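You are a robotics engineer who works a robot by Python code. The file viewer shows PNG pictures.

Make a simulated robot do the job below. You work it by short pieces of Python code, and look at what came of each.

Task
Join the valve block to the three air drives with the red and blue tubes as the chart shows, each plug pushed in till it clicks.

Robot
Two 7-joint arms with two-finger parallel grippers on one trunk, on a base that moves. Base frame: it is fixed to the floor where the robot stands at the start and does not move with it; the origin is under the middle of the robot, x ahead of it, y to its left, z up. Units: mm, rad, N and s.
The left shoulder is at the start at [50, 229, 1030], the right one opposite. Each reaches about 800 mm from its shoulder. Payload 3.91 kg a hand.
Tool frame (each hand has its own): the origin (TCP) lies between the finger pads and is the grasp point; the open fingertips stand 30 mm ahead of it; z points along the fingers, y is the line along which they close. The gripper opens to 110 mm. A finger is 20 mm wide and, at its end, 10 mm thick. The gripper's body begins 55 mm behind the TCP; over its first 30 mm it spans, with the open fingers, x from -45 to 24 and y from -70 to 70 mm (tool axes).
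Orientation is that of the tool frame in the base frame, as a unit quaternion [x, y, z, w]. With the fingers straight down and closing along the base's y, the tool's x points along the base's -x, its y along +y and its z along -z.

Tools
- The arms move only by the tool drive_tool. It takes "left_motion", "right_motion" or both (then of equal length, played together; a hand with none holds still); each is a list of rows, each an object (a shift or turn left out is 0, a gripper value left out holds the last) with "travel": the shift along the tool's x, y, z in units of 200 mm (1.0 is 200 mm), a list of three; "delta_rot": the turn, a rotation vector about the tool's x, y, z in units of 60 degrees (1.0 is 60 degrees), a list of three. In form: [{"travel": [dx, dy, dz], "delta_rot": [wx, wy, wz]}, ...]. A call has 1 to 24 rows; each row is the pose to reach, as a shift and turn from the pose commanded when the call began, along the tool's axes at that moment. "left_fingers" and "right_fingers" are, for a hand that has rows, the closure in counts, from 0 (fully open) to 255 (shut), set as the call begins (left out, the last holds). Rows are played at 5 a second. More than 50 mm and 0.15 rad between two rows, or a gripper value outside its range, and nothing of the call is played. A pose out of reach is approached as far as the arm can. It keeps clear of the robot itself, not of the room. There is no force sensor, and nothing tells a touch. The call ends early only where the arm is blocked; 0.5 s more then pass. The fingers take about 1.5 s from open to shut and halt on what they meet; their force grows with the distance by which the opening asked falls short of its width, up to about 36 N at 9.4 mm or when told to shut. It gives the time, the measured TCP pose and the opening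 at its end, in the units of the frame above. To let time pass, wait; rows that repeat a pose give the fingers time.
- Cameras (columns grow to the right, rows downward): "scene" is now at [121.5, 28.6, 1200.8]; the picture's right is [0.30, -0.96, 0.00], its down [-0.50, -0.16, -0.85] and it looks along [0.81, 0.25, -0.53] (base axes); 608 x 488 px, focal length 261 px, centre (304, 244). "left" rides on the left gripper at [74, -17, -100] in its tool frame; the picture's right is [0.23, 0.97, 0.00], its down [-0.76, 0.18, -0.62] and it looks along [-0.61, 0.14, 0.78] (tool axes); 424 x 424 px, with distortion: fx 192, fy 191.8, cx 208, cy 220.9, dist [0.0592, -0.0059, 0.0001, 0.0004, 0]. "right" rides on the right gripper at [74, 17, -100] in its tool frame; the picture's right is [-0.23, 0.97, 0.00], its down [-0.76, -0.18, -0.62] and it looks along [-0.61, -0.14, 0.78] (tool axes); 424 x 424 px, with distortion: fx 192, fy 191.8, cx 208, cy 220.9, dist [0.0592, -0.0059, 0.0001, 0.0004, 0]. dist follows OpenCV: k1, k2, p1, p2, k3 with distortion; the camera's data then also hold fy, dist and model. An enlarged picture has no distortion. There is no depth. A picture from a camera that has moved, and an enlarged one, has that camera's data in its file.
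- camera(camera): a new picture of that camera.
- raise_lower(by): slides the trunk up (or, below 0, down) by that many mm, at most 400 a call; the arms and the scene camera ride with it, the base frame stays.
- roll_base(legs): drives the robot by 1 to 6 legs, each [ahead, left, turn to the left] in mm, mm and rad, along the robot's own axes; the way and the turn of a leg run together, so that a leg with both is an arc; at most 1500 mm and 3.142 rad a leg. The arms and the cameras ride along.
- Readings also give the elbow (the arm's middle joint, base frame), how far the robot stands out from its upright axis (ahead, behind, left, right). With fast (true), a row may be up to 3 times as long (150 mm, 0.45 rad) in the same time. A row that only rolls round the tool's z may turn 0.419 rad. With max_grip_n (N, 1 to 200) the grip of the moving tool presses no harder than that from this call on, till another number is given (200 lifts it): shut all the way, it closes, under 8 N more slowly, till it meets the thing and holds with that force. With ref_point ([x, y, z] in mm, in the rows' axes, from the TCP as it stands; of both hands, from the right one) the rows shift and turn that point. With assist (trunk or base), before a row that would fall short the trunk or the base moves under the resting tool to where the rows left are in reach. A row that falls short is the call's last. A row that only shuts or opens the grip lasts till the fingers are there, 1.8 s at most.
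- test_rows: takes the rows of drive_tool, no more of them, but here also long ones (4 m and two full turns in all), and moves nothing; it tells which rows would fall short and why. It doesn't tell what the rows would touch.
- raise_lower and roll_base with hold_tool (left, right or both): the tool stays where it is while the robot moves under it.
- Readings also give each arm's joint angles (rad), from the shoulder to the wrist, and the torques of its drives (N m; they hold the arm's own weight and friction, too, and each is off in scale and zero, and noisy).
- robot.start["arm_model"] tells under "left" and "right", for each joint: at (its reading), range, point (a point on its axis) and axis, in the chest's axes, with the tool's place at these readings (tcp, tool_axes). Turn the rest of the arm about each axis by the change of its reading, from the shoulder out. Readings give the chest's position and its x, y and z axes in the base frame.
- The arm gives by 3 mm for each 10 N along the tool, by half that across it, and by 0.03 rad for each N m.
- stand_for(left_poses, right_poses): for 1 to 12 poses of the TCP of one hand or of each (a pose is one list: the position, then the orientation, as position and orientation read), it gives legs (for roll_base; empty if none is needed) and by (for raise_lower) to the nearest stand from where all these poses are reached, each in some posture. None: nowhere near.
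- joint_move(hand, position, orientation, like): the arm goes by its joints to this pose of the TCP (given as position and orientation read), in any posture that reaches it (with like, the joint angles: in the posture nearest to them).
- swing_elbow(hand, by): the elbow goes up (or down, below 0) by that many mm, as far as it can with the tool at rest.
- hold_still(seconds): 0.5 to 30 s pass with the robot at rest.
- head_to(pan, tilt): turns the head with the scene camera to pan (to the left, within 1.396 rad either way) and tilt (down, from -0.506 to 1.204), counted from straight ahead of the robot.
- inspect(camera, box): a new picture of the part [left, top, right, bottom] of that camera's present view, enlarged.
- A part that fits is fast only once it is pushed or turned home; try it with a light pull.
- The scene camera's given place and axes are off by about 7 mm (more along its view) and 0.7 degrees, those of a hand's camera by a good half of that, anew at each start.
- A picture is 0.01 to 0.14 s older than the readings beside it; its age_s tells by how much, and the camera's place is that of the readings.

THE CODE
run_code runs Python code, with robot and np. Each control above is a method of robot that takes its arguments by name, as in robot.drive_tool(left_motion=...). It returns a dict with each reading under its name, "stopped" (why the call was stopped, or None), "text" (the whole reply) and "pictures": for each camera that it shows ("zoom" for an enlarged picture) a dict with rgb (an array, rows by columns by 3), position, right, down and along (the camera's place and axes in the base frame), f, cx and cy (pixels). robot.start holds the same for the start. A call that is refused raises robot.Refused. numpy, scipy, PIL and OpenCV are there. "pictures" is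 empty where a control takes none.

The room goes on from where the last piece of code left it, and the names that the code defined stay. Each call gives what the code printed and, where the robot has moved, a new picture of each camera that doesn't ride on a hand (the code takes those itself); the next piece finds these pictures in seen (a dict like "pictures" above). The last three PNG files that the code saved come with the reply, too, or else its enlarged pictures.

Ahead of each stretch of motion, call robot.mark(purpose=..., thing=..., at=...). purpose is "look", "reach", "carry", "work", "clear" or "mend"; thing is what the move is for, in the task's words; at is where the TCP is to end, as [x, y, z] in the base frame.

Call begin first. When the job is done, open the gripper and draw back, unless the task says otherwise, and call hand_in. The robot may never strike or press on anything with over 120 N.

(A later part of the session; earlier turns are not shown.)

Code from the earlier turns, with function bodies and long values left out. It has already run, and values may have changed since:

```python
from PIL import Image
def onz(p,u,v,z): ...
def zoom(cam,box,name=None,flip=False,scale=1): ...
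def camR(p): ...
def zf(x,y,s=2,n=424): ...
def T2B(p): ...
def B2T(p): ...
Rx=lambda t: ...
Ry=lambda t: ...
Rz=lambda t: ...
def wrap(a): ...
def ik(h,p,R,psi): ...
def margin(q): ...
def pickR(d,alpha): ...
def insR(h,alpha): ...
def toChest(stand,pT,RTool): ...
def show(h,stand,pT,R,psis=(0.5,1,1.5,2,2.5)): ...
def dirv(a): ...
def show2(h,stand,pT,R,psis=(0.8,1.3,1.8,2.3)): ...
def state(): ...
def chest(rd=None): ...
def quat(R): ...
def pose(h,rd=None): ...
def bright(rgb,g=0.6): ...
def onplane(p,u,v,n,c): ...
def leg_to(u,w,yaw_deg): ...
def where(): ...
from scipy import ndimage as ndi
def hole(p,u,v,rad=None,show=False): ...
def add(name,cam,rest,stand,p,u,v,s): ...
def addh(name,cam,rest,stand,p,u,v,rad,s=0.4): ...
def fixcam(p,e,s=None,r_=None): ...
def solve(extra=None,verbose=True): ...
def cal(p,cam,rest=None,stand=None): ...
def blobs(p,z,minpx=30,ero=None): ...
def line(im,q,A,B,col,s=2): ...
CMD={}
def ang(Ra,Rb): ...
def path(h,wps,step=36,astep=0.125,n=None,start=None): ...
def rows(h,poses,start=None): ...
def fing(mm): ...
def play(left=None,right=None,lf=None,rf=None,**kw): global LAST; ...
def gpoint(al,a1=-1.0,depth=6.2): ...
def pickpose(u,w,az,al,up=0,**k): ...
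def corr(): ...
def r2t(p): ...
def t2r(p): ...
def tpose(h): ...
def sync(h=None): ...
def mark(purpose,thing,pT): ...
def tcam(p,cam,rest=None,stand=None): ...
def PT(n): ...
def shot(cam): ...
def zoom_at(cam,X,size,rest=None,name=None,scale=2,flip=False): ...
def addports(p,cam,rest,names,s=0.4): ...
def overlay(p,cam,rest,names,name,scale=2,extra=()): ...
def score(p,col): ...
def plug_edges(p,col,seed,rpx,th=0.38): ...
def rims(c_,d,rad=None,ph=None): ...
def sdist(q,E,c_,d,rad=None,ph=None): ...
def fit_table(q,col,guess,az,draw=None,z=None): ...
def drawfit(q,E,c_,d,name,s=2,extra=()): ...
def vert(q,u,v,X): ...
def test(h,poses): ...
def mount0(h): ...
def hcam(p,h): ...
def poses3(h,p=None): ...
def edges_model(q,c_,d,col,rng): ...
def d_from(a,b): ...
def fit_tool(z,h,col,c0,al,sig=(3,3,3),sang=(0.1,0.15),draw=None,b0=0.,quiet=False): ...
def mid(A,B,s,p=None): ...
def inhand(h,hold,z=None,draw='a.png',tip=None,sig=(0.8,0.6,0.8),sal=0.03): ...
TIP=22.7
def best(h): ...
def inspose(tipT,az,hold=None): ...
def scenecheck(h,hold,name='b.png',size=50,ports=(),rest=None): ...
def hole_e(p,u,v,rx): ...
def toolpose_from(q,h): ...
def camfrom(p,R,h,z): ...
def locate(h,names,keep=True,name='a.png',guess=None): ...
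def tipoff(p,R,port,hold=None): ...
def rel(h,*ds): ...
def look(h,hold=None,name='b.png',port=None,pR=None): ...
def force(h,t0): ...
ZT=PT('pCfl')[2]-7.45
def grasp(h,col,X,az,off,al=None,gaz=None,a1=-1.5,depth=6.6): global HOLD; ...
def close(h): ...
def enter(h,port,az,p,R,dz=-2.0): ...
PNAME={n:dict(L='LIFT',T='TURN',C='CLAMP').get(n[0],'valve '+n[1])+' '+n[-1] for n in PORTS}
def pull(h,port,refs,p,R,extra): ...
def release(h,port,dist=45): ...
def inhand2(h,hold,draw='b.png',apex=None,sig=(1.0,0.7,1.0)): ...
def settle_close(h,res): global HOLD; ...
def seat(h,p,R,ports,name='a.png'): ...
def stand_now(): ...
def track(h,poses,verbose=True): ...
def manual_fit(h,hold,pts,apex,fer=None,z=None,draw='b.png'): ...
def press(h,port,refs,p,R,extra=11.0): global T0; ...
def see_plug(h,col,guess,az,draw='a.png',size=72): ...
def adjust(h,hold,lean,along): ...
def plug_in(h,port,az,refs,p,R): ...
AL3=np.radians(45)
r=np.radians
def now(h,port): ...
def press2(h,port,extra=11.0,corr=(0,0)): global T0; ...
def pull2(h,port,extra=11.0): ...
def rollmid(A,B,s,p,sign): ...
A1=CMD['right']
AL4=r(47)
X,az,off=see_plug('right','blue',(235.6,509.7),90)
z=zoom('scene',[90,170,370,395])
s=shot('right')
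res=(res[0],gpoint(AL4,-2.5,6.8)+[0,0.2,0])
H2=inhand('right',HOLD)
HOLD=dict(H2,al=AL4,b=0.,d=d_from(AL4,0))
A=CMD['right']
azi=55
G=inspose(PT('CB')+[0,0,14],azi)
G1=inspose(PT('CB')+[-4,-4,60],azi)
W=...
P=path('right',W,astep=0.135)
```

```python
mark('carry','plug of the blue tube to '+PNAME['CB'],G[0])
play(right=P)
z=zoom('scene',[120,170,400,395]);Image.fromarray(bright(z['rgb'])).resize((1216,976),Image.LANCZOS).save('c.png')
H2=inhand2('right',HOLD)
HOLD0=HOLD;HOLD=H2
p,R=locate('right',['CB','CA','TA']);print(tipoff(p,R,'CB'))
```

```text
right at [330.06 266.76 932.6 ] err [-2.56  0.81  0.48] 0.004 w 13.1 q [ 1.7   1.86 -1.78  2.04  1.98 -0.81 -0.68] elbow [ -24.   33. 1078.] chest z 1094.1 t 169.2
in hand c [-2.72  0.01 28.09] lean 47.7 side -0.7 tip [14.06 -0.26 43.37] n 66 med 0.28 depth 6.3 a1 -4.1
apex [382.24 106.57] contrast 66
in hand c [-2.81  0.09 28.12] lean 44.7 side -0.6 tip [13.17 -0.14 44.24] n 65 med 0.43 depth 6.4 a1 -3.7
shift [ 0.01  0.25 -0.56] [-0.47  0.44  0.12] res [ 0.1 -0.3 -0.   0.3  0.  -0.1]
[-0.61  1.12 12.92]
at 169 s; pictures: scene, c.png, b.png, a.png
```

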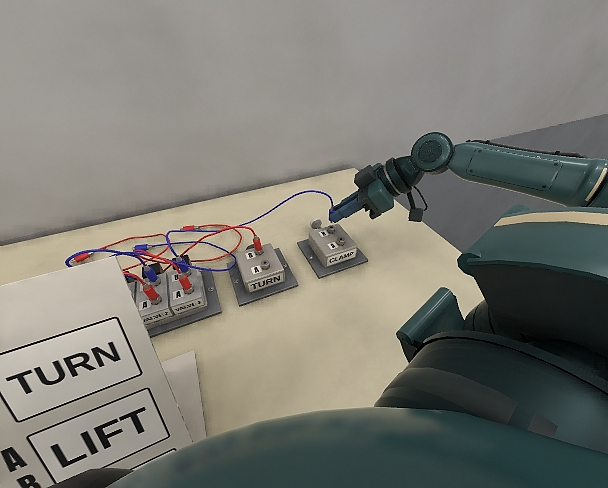

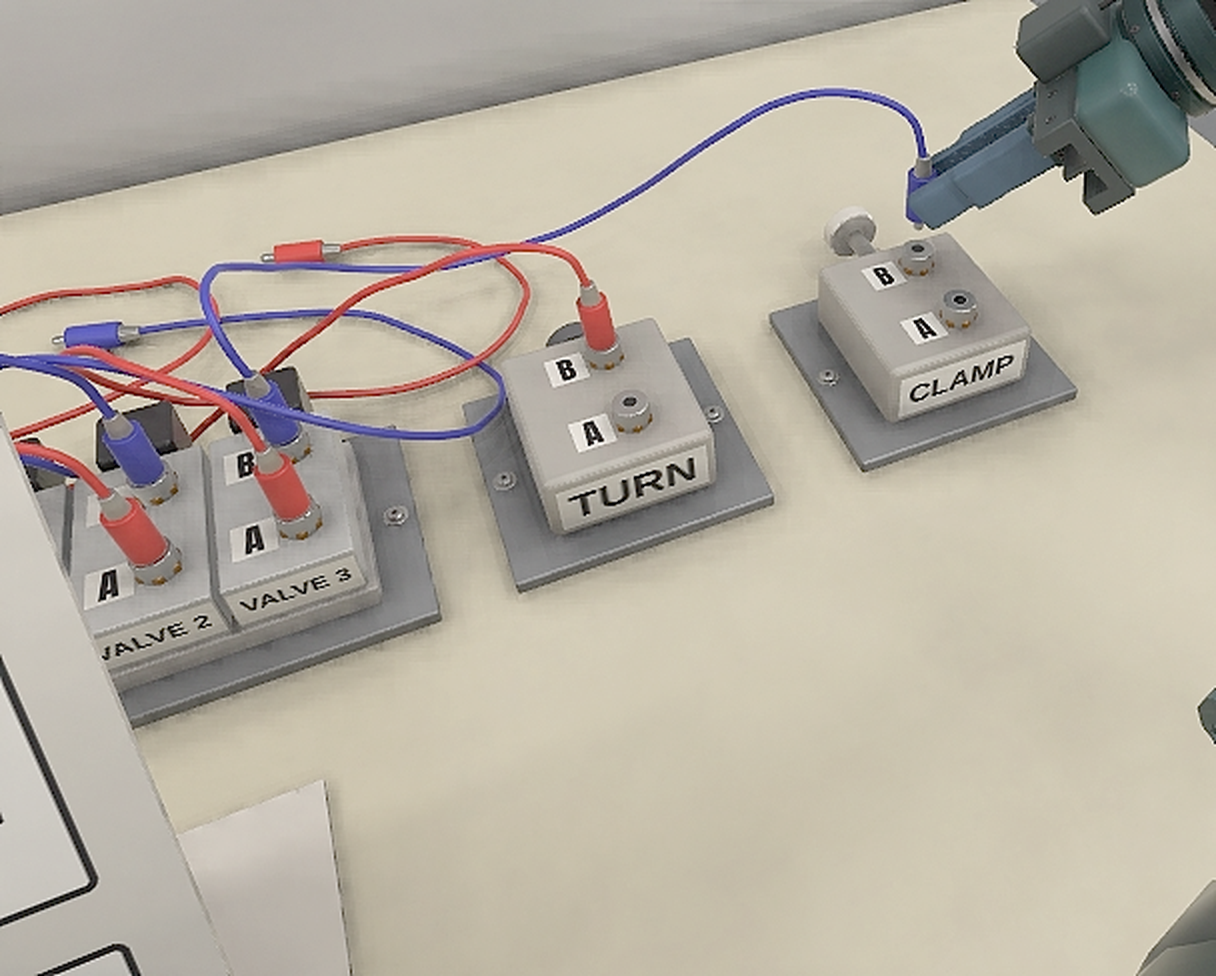

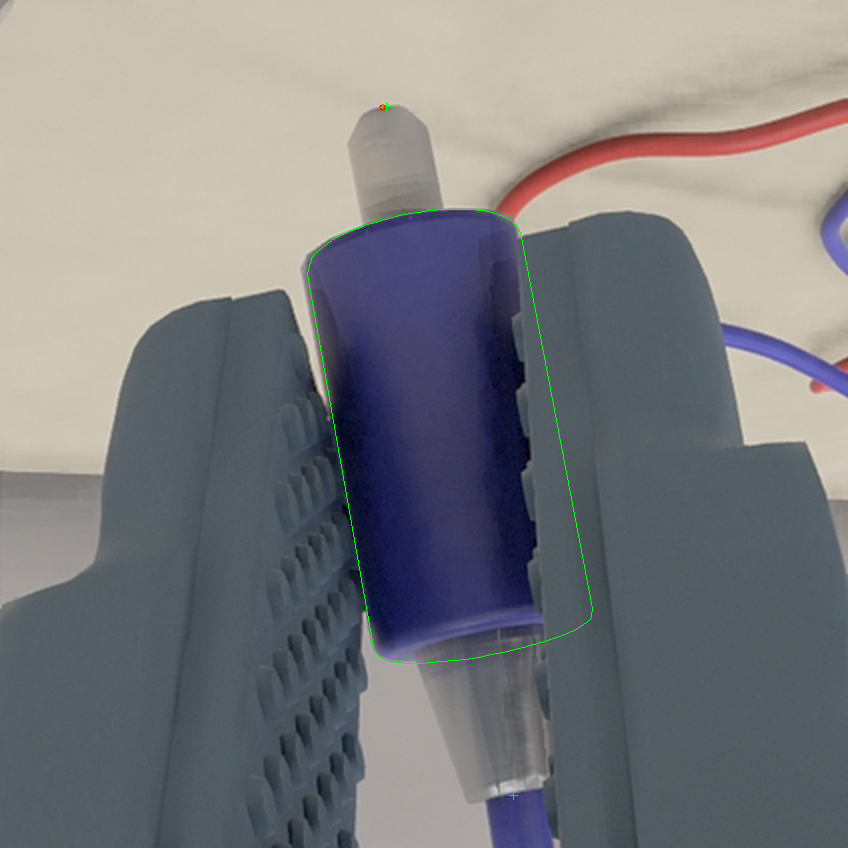

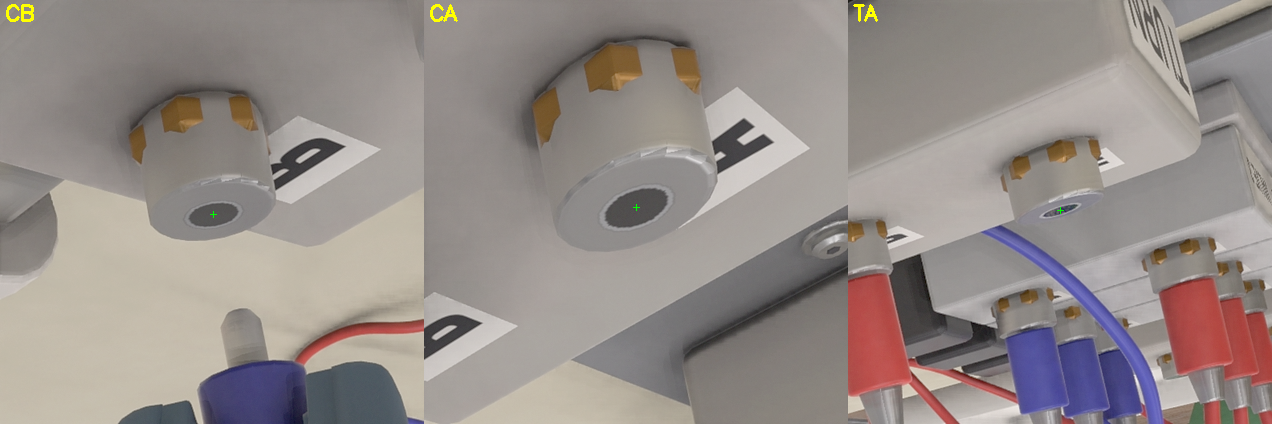

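```python
al=r(46.5);c=np.array([-2.75,0.0,28.1]);HOLD=dict(H2,c=c,al=al,b=r(-0.6),d=d_from(al,r(-0.6)));HOLD['tip']=c+TIP*HOLD['d']
p,R=plug_in('right','CB',azi,['CA','TA'],p,R)
```

```text
right at [332.04 264.81 918.  ] err [-1.99 -0.64  0.63] 0.006 w 13.1 q [ 1.68  1.85 -1.81  2.03  1.99 -0.78 -0.71] elbow [ -22.   31. 1082.] chest z 1094.1 t 170.3
shift [-0.35  0.55 -0.3 ] [-1.5   0.02 -0.32] res [ 0.2  0.1 -0.1 -0.2]
mouth [-0.45 -0.33 -1.12]
right at [332.05 264.91 907.6 ] err [-2.34 -0.81 10.21] 0.018 w 13.1 q [ 1.67  1.85 -1.85  2.01  2.02 -0.73 -0.77] elbow [ -19.   30. 1082.] chest z 1093.3 t 171.4
shift [-0.42  0.62  0.39] [-0.41  0.15 -0.56] res [ 0.2  0.1 -0.1 -0.1]
pressed [-0.15 -0.3  -9.92] F [-4.54 -1.23 16.56]
right at [333.73 264.61 909.5 ] err [-0.67 -1.11 -3.39] 0.012 w 13.1 q [ 1.72  1.84 -1.86  2.02  1.98 -0.78 -0.71] elbow [ -19.   27. 1077.] chest z 1093.4 t 172.1
CA rejected [33.62 12.14] [32.09 10.41]
shift [0.11 0.02 0.23] [ 0.28  0.03 -0.13] res [-0.  0.]
pulled [-0.26 -1.17 -9.57] F [-3.61 -0.37 -6.77]
at 172 s; pictures: scene, c.png, a.png, b.png
```

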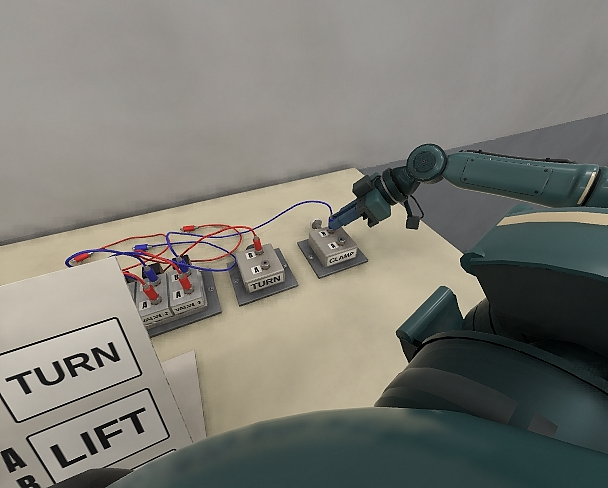

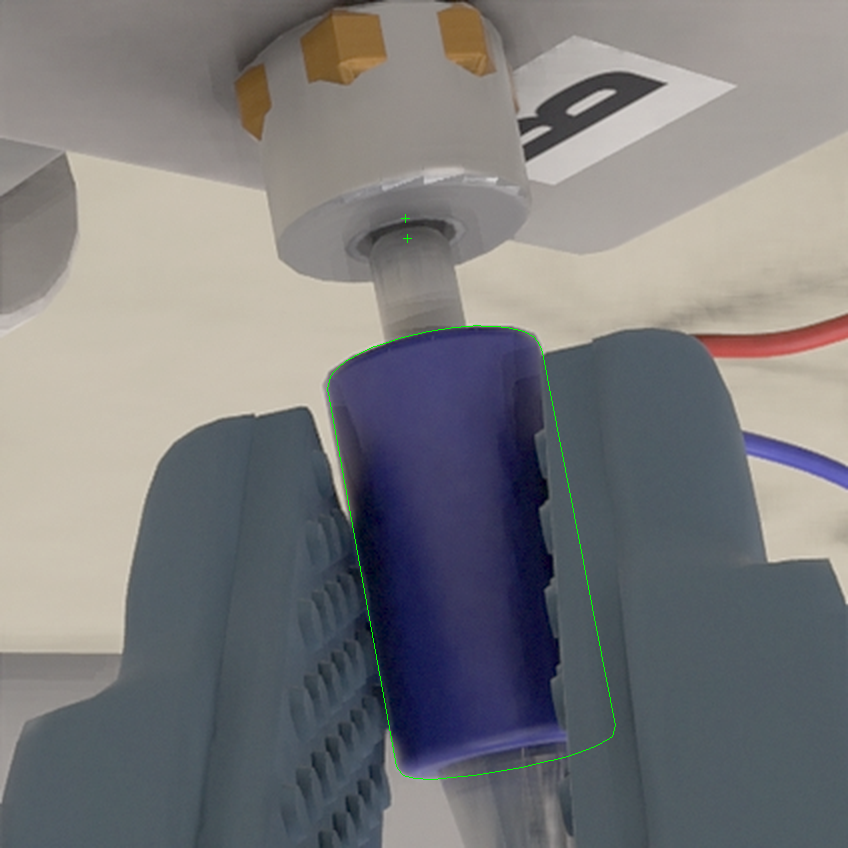

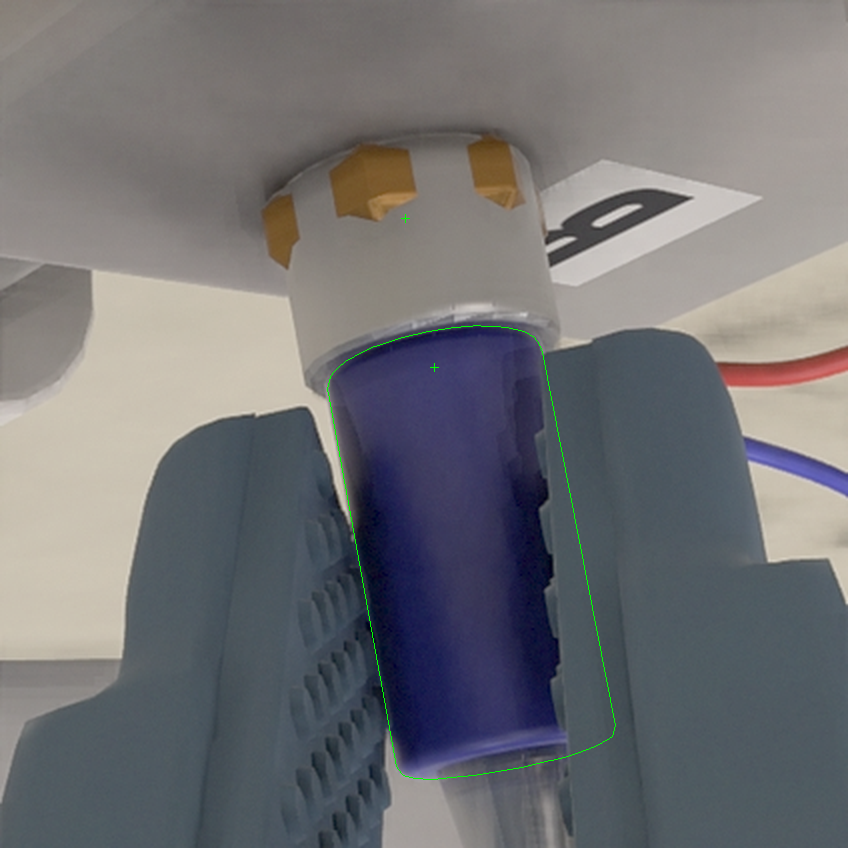

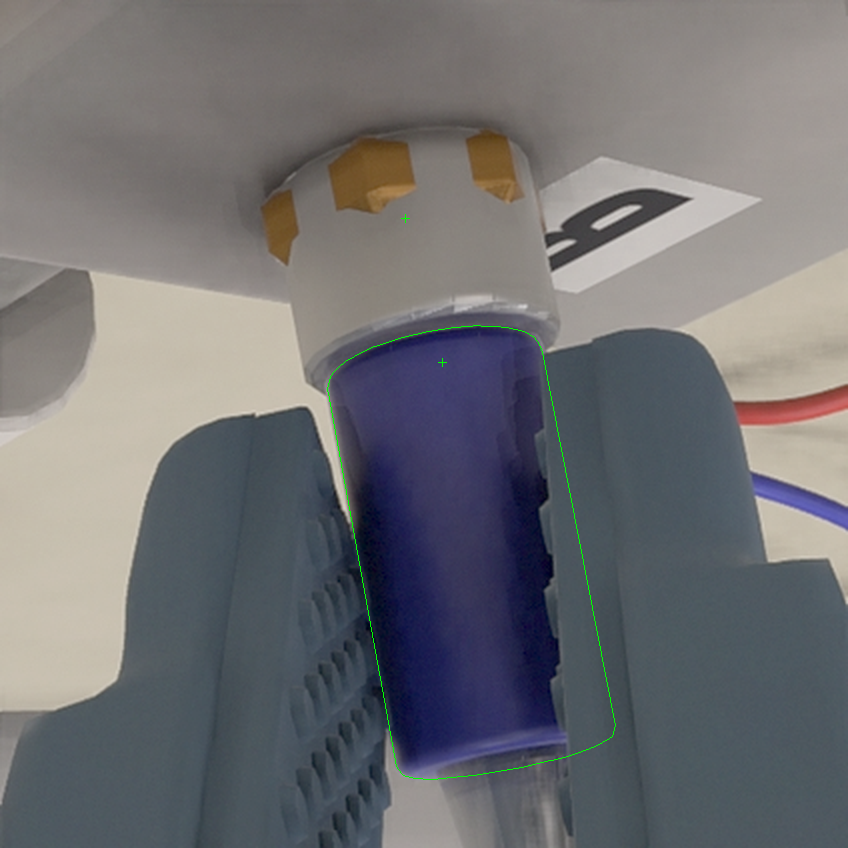

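```python
def scene_plug(col,box,k=15,name=None):
    z=zoom('scene',box);q=tcam(z,'scene');I=z['rgb'].astype(int)
    m=(I[...,2]-I[...,0]>40) if col=='blue' else (I[...,0]-I[...,1]>60)
    m2=ndi.binary_opening(m,np.ones((k,k)));lab,n=ndi.label(m2);i=1+np.argmax(ndi.sum(m2,lab,range(1,n+1)));yy,xx=np.nonzero(lab==i)
    c_=onz(q,xx.mean()+.5,yy.mean()+.5,ZT+7)
    if name: Image.fromarray(bright(z['rgb'])).resize((1216,976),Image.LANCZOS).save(name)
    return c_,q
c_,q=scene_plug('red',[165,208,215,248],name='a.png');print(c_)
s=shot('right');Image.fromarray(bright(s['rgb'])).resize((848,848),Image.LANCZOS).save('b.png')
```

```text
[485.96 561.26 827.75]
at 172 s; pictures: a.png, b.png
```

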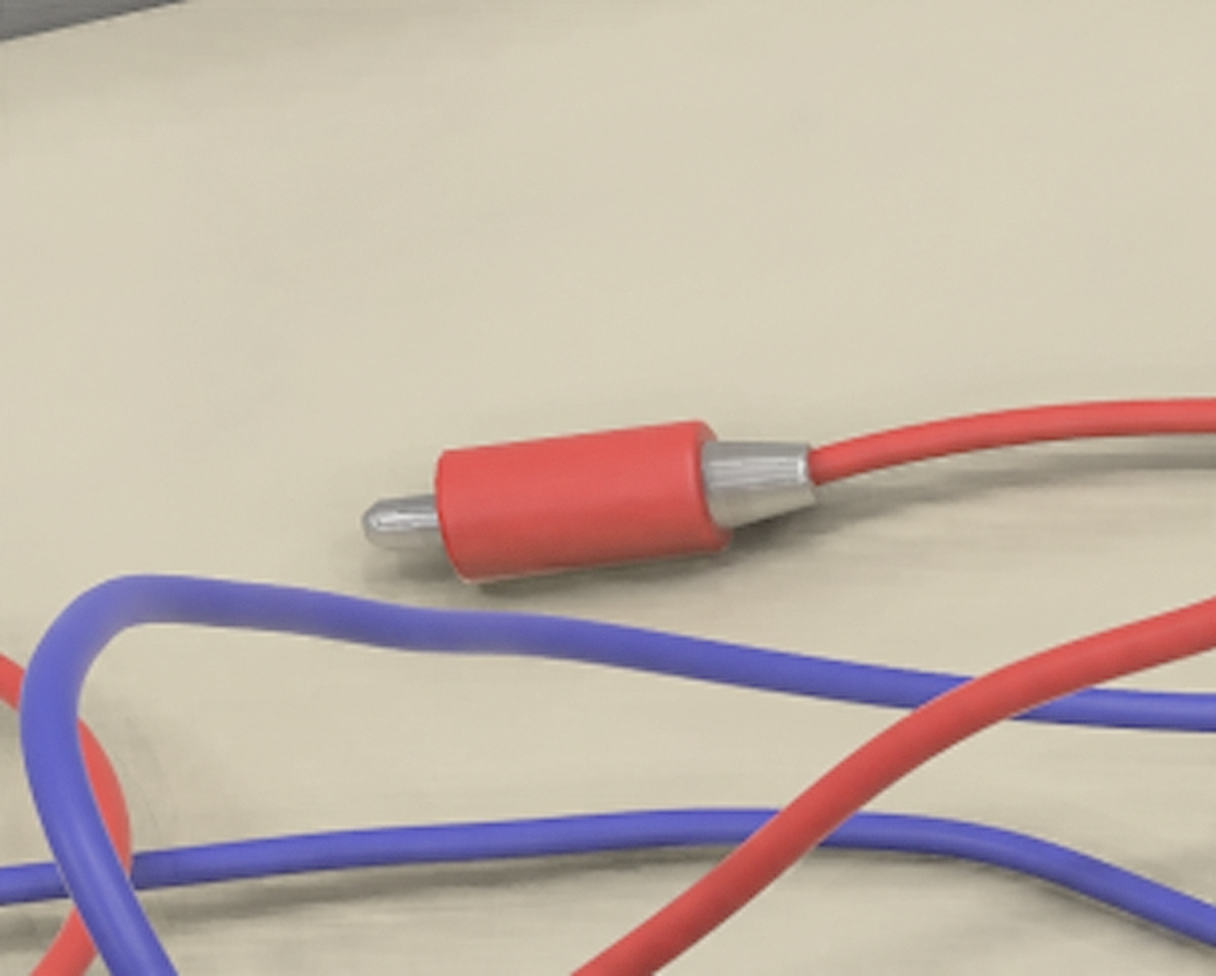

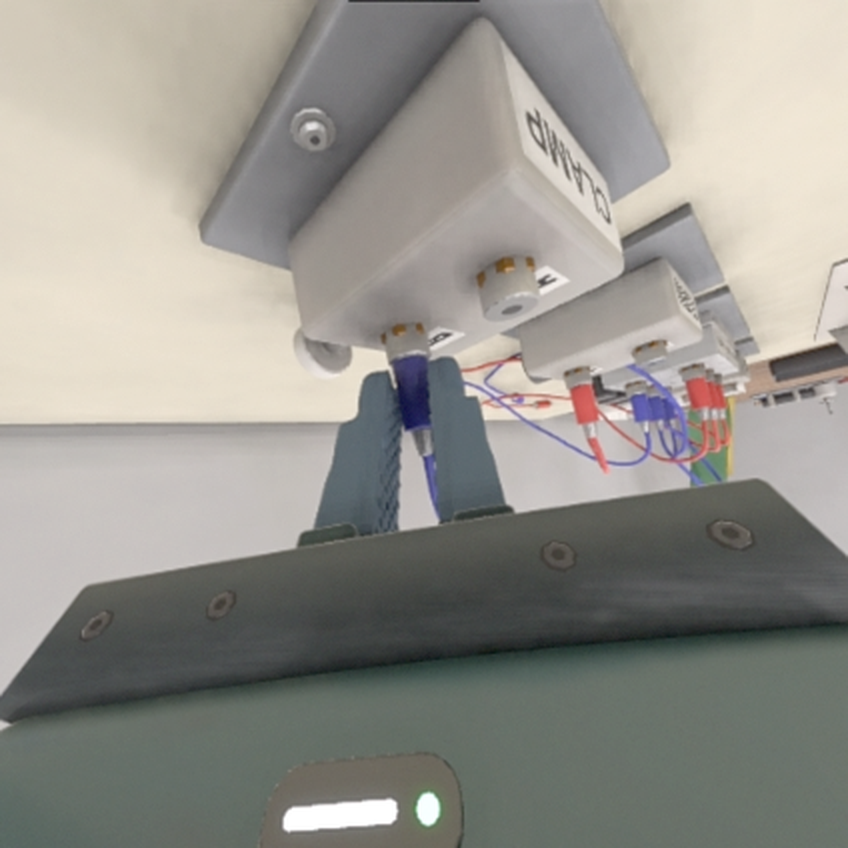

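```python
a=onz(q,365/2,522/2,ZT+7);b=onz(q,812/2,468/2,ZT+7);c_=onz(q,580/2,500/2,ZT+7);print(a,b,c_,np.degrees(np.arctan2(*(a-b)[1::-1])),np.linalg.norm(a-b))
A=CMD['right'];back=-A[1][:,2];A1=(A[0]-[0,0,2]+back*45,A[1])
gz=88
G=pickpose(c_[0],c_[1],gz,AL3,up=45);G0=pickpose(c_[0],c_[1],gz,AL3)
W=[rollmid(A1,G,.12,A1[0]+[10,0,60],1),rollmid(A1,G,.5,(420,360,1030),1),rollmid(A1,G,.9,(525,520,985),1),G]
P=path('right',W,start=A1,astep=0.135);print(len(P),[ (x[0]+x[1]@[74,17,-100]).round() for x in P[::4]]);print(test('right',[A1]+W+[G0]));o=track('right',P[::3]+P[-1:]+[G0])
```

```text
[548.98 608.07 827.75] [539.15 563.95 827.75] [543.58 587.02 827.75] 77.42790754394919 45.198997252535214
23 [array([230., 150., 973.]), array([ 241.,  187., 1052.]), array([ 296.,  281., 1096.]), array([ 371.,  373., 1126.]), array([ 465.,  460., 1126.]), array([ 543.,  533., 1066.])]
True
[317. 239. 957.] [ 1.76  1.94 -1.72  2.02  2.04 -0.97 -0.66] psi 1.5 
[ 333.  242. 1008.] [ 1.81  1.84 -1.59  1.93  2.08 -1.16 -0.19] psi 1.4 
[ 366.  282. 1023.] [ 1.95  1.65 -1.71  1.84  2.07 -1.19  0.29] psi 1.4 
[ 407.  341. 1030.] [ 1.98  1.42 -1.8   1.71  2.13 -1.11  0.72] psi 1.5 
[ 446.  396. 1027.] [ 1.93  1.19 -1.83  1.54  2.21 -1.07  1.09] psi 1.6 
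[ 488.  454. 1014.] [ 1.86  0.94 -1.84  1.29  2.32 -1.06  1.4 ] psi 1.7 
[521. 512. 989.] [ 1.78  0.7  -1.88  1.    2.47 -1.07  1.67] psi 1.8 
[541. 565. 911.] [ 1.6   0.46 -1.92  0.68  2.62 -1.07  1.78] psi 1.9 
[543. 572. 895.] [ 1.56  0.41 -1.91  0.6   2.64 -1.08  1.79] psi 1.9 
[543. 572. 850.] [ 1.46  0.36 -1.9   0.5   2.66 -1.07  1.7 ] psi 1.9
at 172 s; pictures: scene
```

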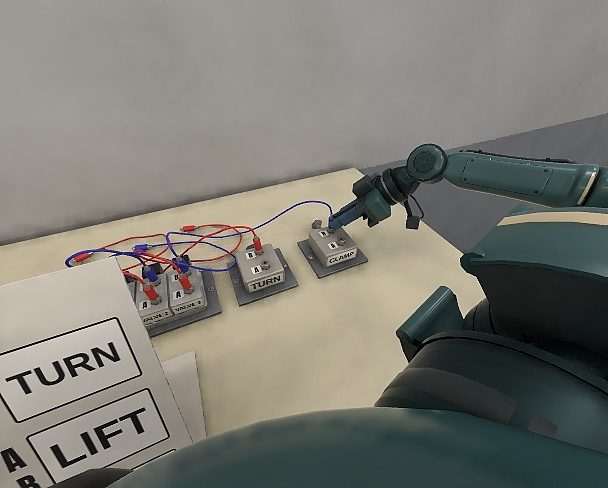

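```python
play(right=release('right','CB'),rf=30)
A1=CMD['right'];gz=76
G=pickpose(c_[0],c_[1],gz,AL3,up=45);G0=pickpose(c_[0],c_[1],gz,AL3)
W=[rollmid(A1,G,.12,A1[0]+[10,0,60],1),rollmid(A1,G,.5,(420,360,1030),1),rollmid(A1,G,.9,(522,525,980),1),G]
P=path('right',W,astep=0.135)
mark('reach','free plug of the red tube from valve 3 A',G0[0])
play(right=P)
X,az,off=see_plug('right','red',c_[:2],77)
z=zoom('scene',[90,130,370,355]);Image.fromarray(bright(z['rgb'])).resize((1216,976),Image.LANCZOS).save('c.png')
s=shot('right');Image.fromarray(bright(s['rgb'])).resize((848,848),Image.LANCZOS).save('b.png')
```

```text
right at [315.53 237.67 942.  ] err [-0.36 -1.04  0.23] 0.001 w 30.0 q [ 1.74  1.94 -1.76  2.03  2.03 -0.92 -0.75] elbow [ -46.   29. 1076.] chest z 1093.8 t 173.6
right at [536.8  572.92 894.5 ] err [-3.12  0.59 -0.34] 0.006 w 30.0 q [ 1.49  0.57 -1.65  0.93  2.2  -0.86  2.2 ] elbow [ 259.  276. 1070.] chest z 1096.2 t 178.9
in tool c [-36.63   2.86  55.62] lean 48.9 side -1.3 tip [-19.53   2.34  70.54] n 220 med|e| 0.37 bias 0.09
plug at [543.53 585.13 829.96] -> [543.48 585.45 828.2 ] az 77.3 pitch 4.1
at 179 s; pictures: scene, a.png, c.png, b.png
```

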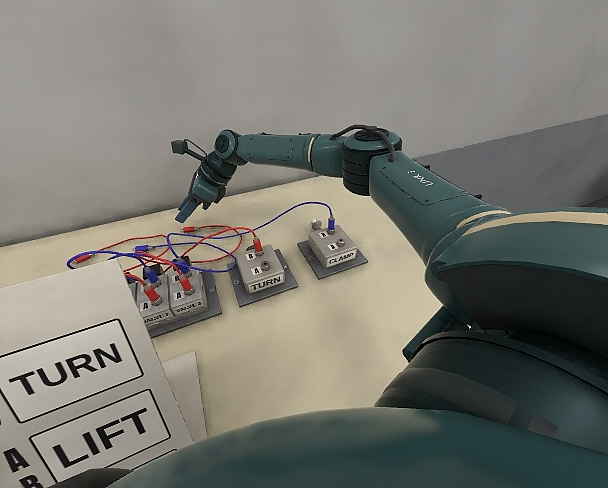

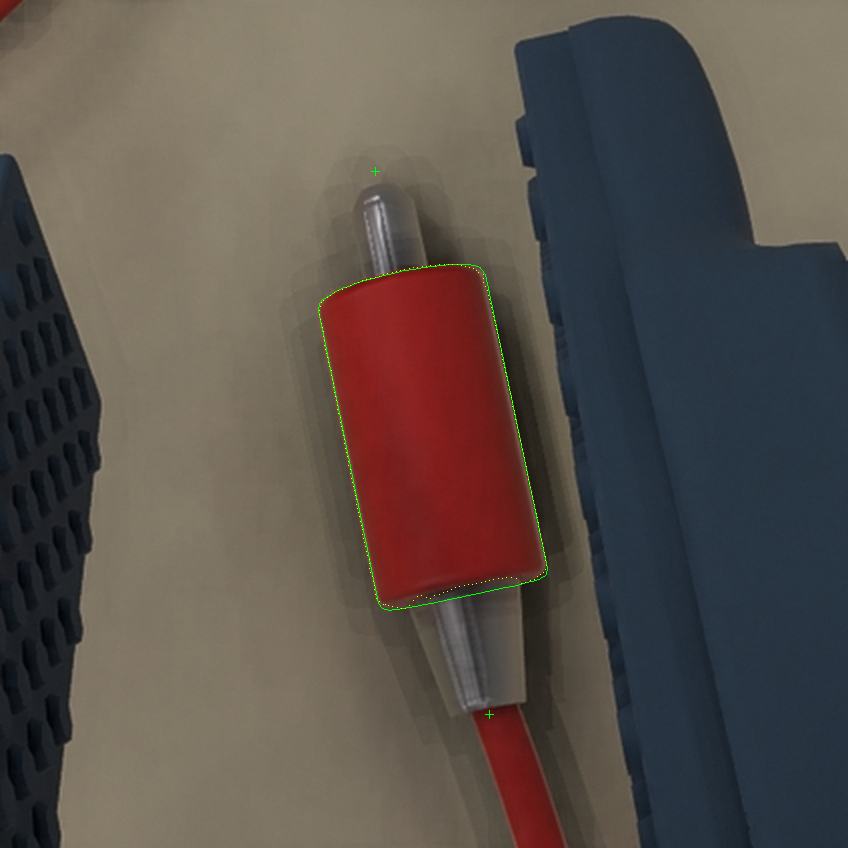

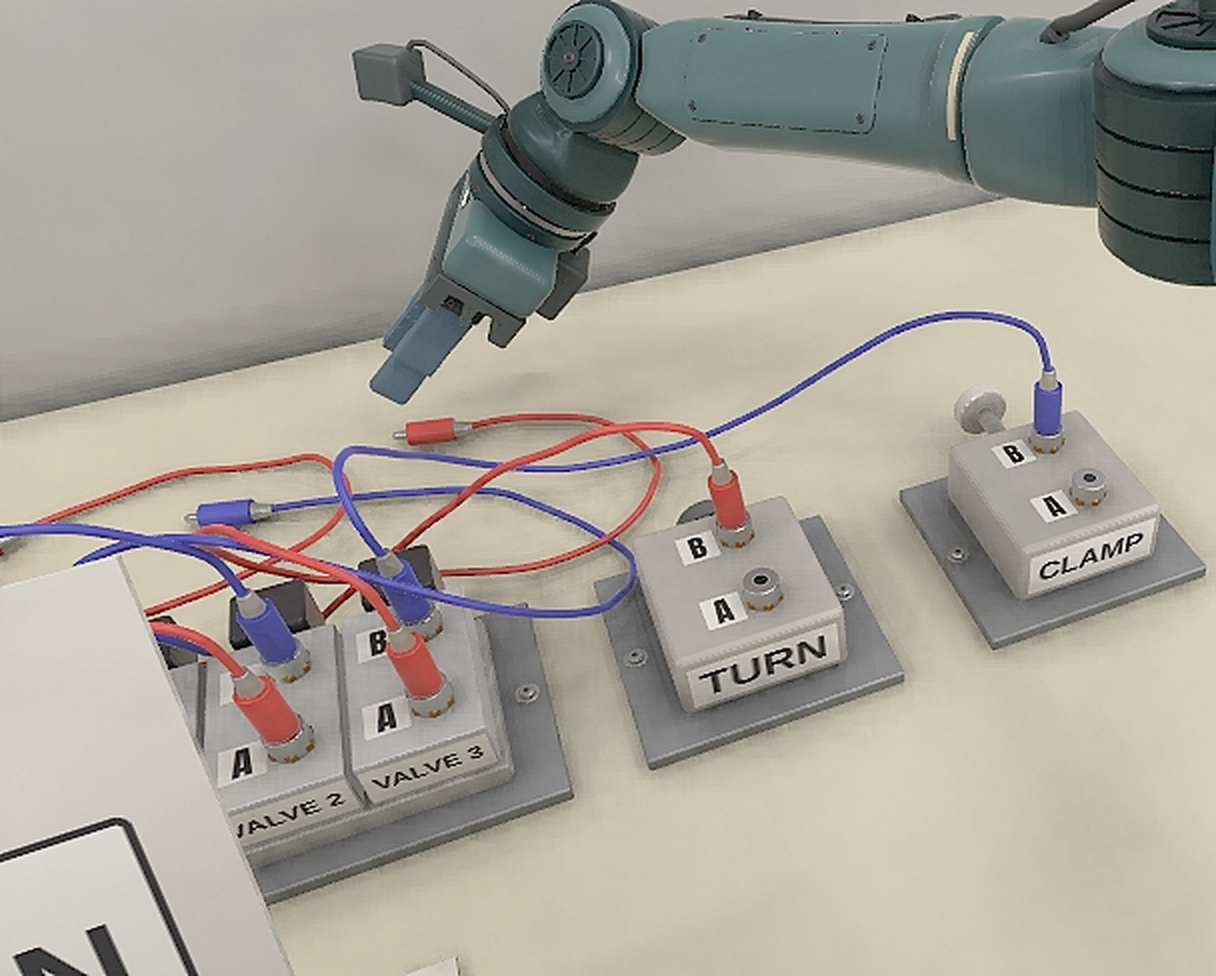

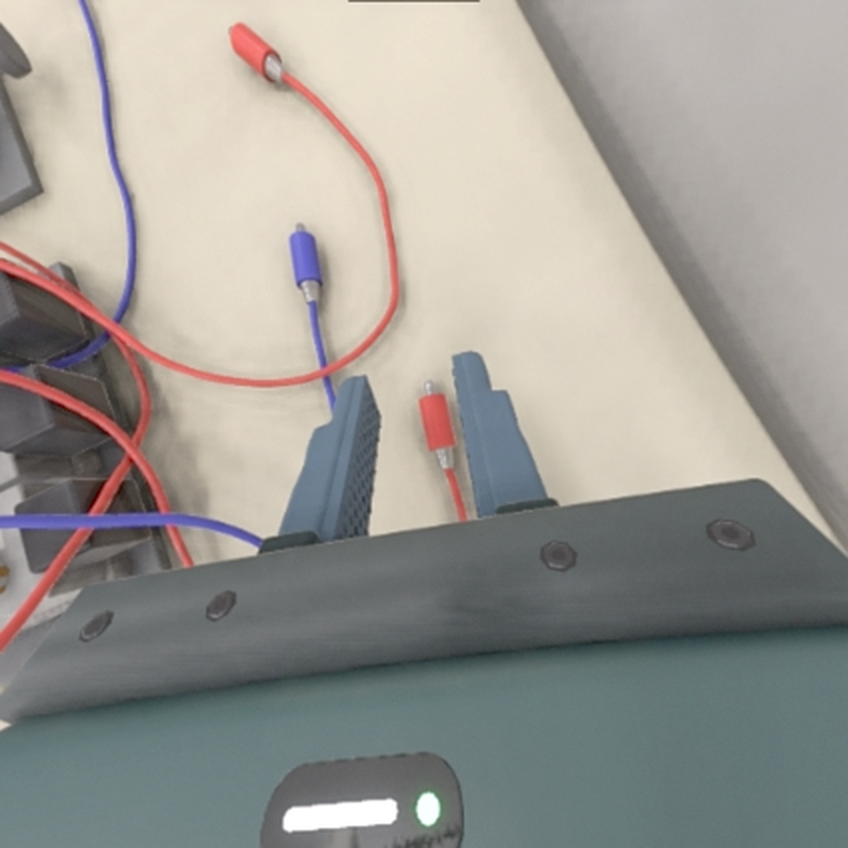

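```python
VH=tcam(shot('right'),'right');VS=tcam(zoom('scene',[50,200,290,340]),'scene')
VH2=tcam(zoom('right',[0,0,230,230]),'right')
res=grasp('right','red',X,az,off,al=AL3,a1=-2.5,depth=6.6)
```

```text
right at [542.22 571.07 851.6 ] err [-0.01  2.01  1.86] 0.006 w 30.0 q [ 1.38  0.52 -1.59  0.81  2.22 -0.87  2.07] elbow [ 259.  289. 1042.] chest z 1096.2 t 180.2
in tool c [-4.36 -1.03 25.04] lean 44.1 side -0.2 tip [11.43 -1.13 41.35] n 188 med|e| 0.23 bias 0.04
depth 7.5 a1 -0.5
at 180 s; pictures: scene, a.png
```

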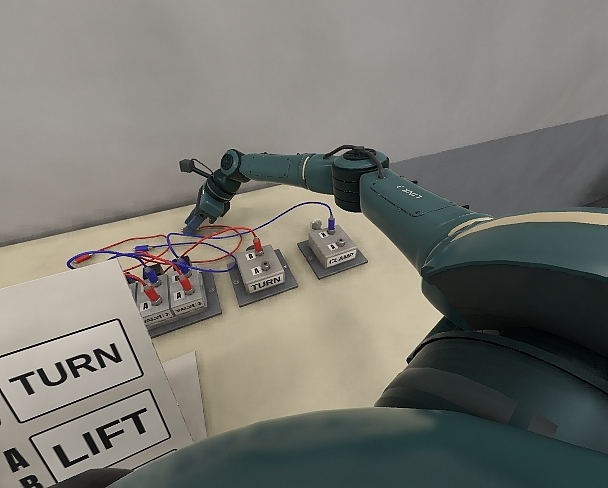

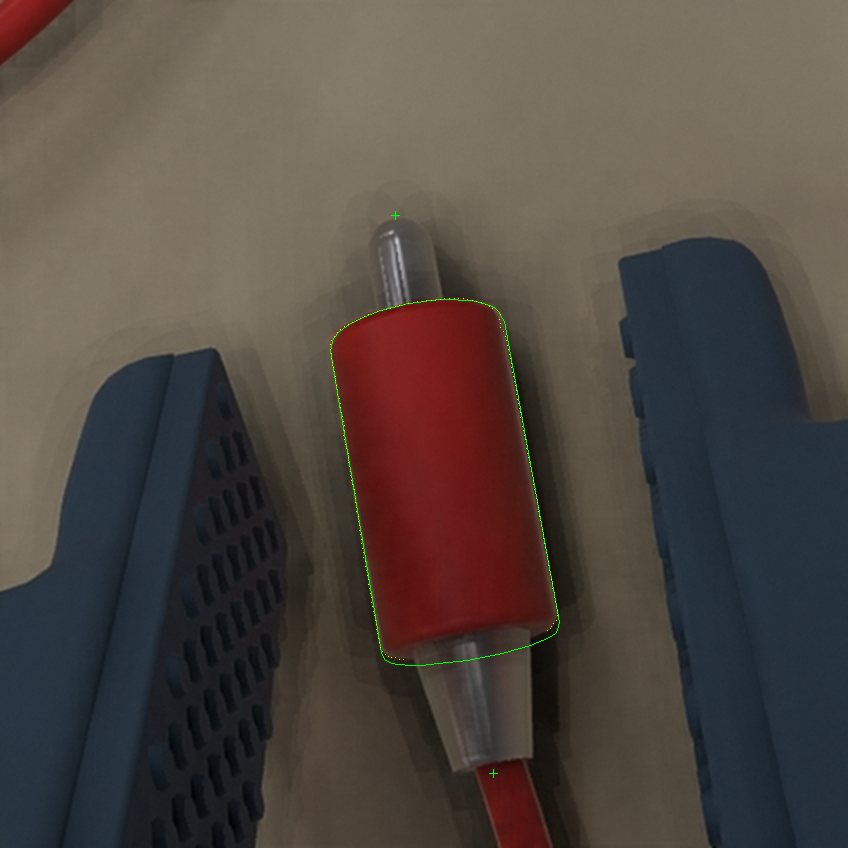

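```python
res=(res[0],gpoint(AL3,-2.8,7.4)+[0,0.2,0])
settle_close('right',res)
H2=inhand('right',HOLD)
HOLD=dict(H2,al=AL3,b=0.,d=d_from(AL3,0))
A=CMD['right'];azi=55
G=inspose(PT('CA')+[0,0,14],azi);G1=inspose(PT('CA')+[-2,4,55],azi)
W=[(A[0]+[-2,-6,35],A[1]),rollmid(A,G,.14,(525,525,945),-1),rollmid(A,G,.55,(430,420,1000),-1),rollmid(A,G,.92,(315,305,1000),-1),G1,G]
P=path('right',W,astep=0.135);print(len(P),[ (x[0]+x[1]@[74,17,-100]).round() for x in P[::4]]);print(test('right',W));o=track('right',P[::3]+P[-1:])
```

```text
right at [541.06 567.18 850.3 ] err [ 0.19 -0.29  0.48] 0.004 w 12.4 q [ 1.38  0.53 -1.59  0.82  2.22 -0.87  2.07] elbow [ 256.  289. 1047.] chest z 1096.2 t 180.9
in hand c [-3.07  0.29 26.34] lean 44.8 side -0.2 tip [12.92  0.2  42.45] n 101 med 0.36 depth 7.5 a1 -2.3
25 [array([553., 543., 990.]), array([ 497.,  508., 1072.]), array([ 420.,  463., 1091.]), array([ 342.,  401., 1079.]), array([ 279.,  326., 1050.]), array([ 227.,  239., 1026.]), array([205., 176., 950.])]
True
[540. 565. 867.] [ 1.41  0.56 -1.58  0.87  2.19 -0.89  2.12] psi 1.6 
[528. 532. 938.] [ 1.54  0.72 -1.6   1.1   2.12 -0.92  1.95] psi 1.6 
[506. 497. 968.] [ 1.62  0.88 -1.62  1.3   2.06 -0.93  1.66] psi 1.6 
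[473. 463. 990.] [ 1.71  1.04 -1.67  1.52  2.01 -0.92  1.37] psi 1.6 
[ 436.  427. 1000.] [ 1.81  1.22 -1.75  1.72  1.97 -0.89  1.03] psi 1.6 
[ 397.  388. 1000.] [ 1.61  1.4  -1.49  1.89  1.87 -0.96  0.69] psi 1.5 
[ 354.  346. 1000.] [ 1.5   1.61 -1.36  2.05  1.89 -0.96  0.26] psi 1.5 
[307. 296. 998.] [ 1.59  1.87 -1.46  2.17  1.96 -0.96 -0.27] psi 1.5 
[290. 267. 932.] [ 1.4   1.98 -1.56  2.18  2.02 -0.74 -0.7 ] psi 1.7 
[290. 267. 932.] [ 1.4   1.98 -1.56  2.18  2.02 -0.74 -0.7 ] psi 1.7
at 181 s; pictures: scene, a.png
```

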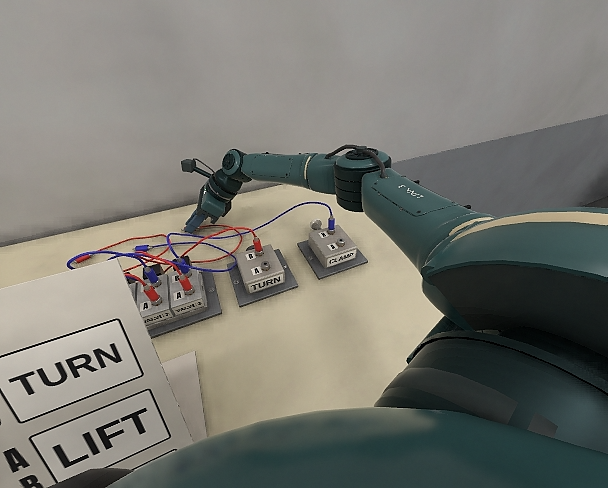

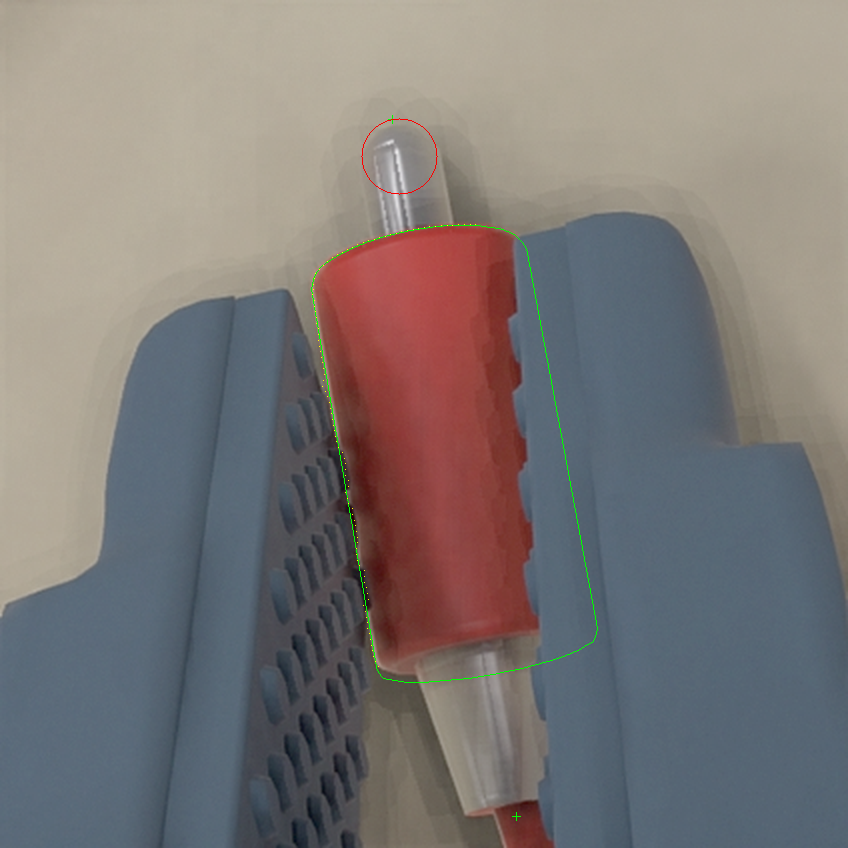

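```python
mark('carry','plug of the red tube to '+PNAME['CA'],G[0])
play(right=P[:19])
z=zoom('scene',[90,150,370,375]);Image.fromarray(bright(z['rgb'])).resize((1216,976),Image.LANCZOS).save('c.png')
```

```text
right at [ 353.1   344.59 1000.  ] err [-0.86 -1.29  0.  ] 0.002 w 12.4 q [ 1.6   1.61 -1.45  2.05  1.88 -0.97  0.27] elbow [  53.   45. 1100.] chest z 1095.2 t 185.2
at 185 s; pictures: scene, c.png
```

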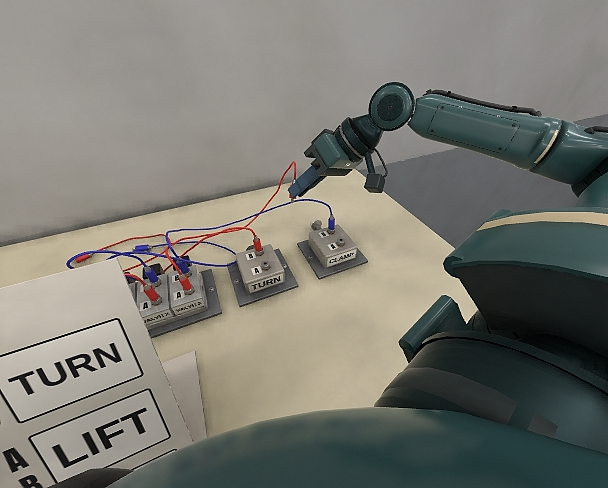

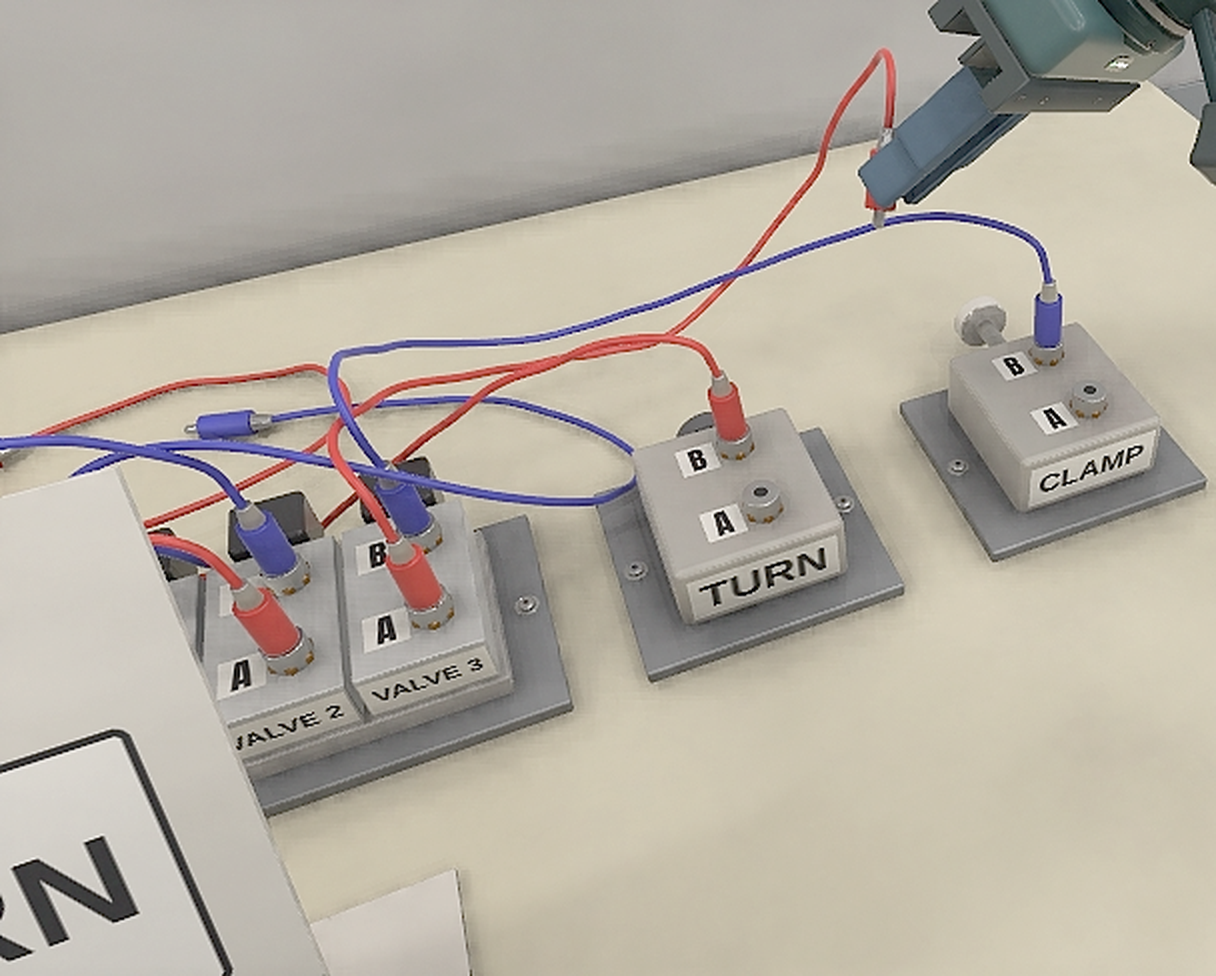

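```python
P=path('right',[mid(CMD['right'],G,.75,(305,290,992)),G1,G],astep=0.135)
play(right=P)
z=zoom('scene',[120,150,400,375]);Image.fromarray(bright(z['rgb'])).resize((1216,976),Image.LANCZOS).save('c.png')
H2=inhand2('right',HOLD)
HOLD0=HOLD;HOLD=H2
p,R=locate('right',['CA','TA']);print(tipoff(p,R,'CA'))
```

```text
right at [287.46 266.78 933.1 ] err [-2.2  -0.29  1.24] 0.004 w 12.7 q [ 1.63  1.98 -1.71  2.18  1.94 -0.83 -0.64] elbow [ -60.   28. 1083.] chest z 1094.5 t 187.3
in hand c [-3.1   0.18 26.43] lean 44.7 side 1.3 tip [12.87  0.69 42.55] n 93 med 0.46 depth 7.4 a1 -2.3
apex [400.5  124.66] contrast 61
in hand c [-3.12  0.11 26.4 ] lean 42.2 side 1.2 tip [12.12  0.58 43.22] n 88 med 0.57 depth 7.5 a1 -2.0
shift [-0.18  0.81 -0.15] [ 0.04  0.07 -1.16] res [ 0.3 -0.  -0.2  0. ]
[-1.67  1.11 14.71]
at 187 s; pictures: scene, c.png, b.png, a.png
```

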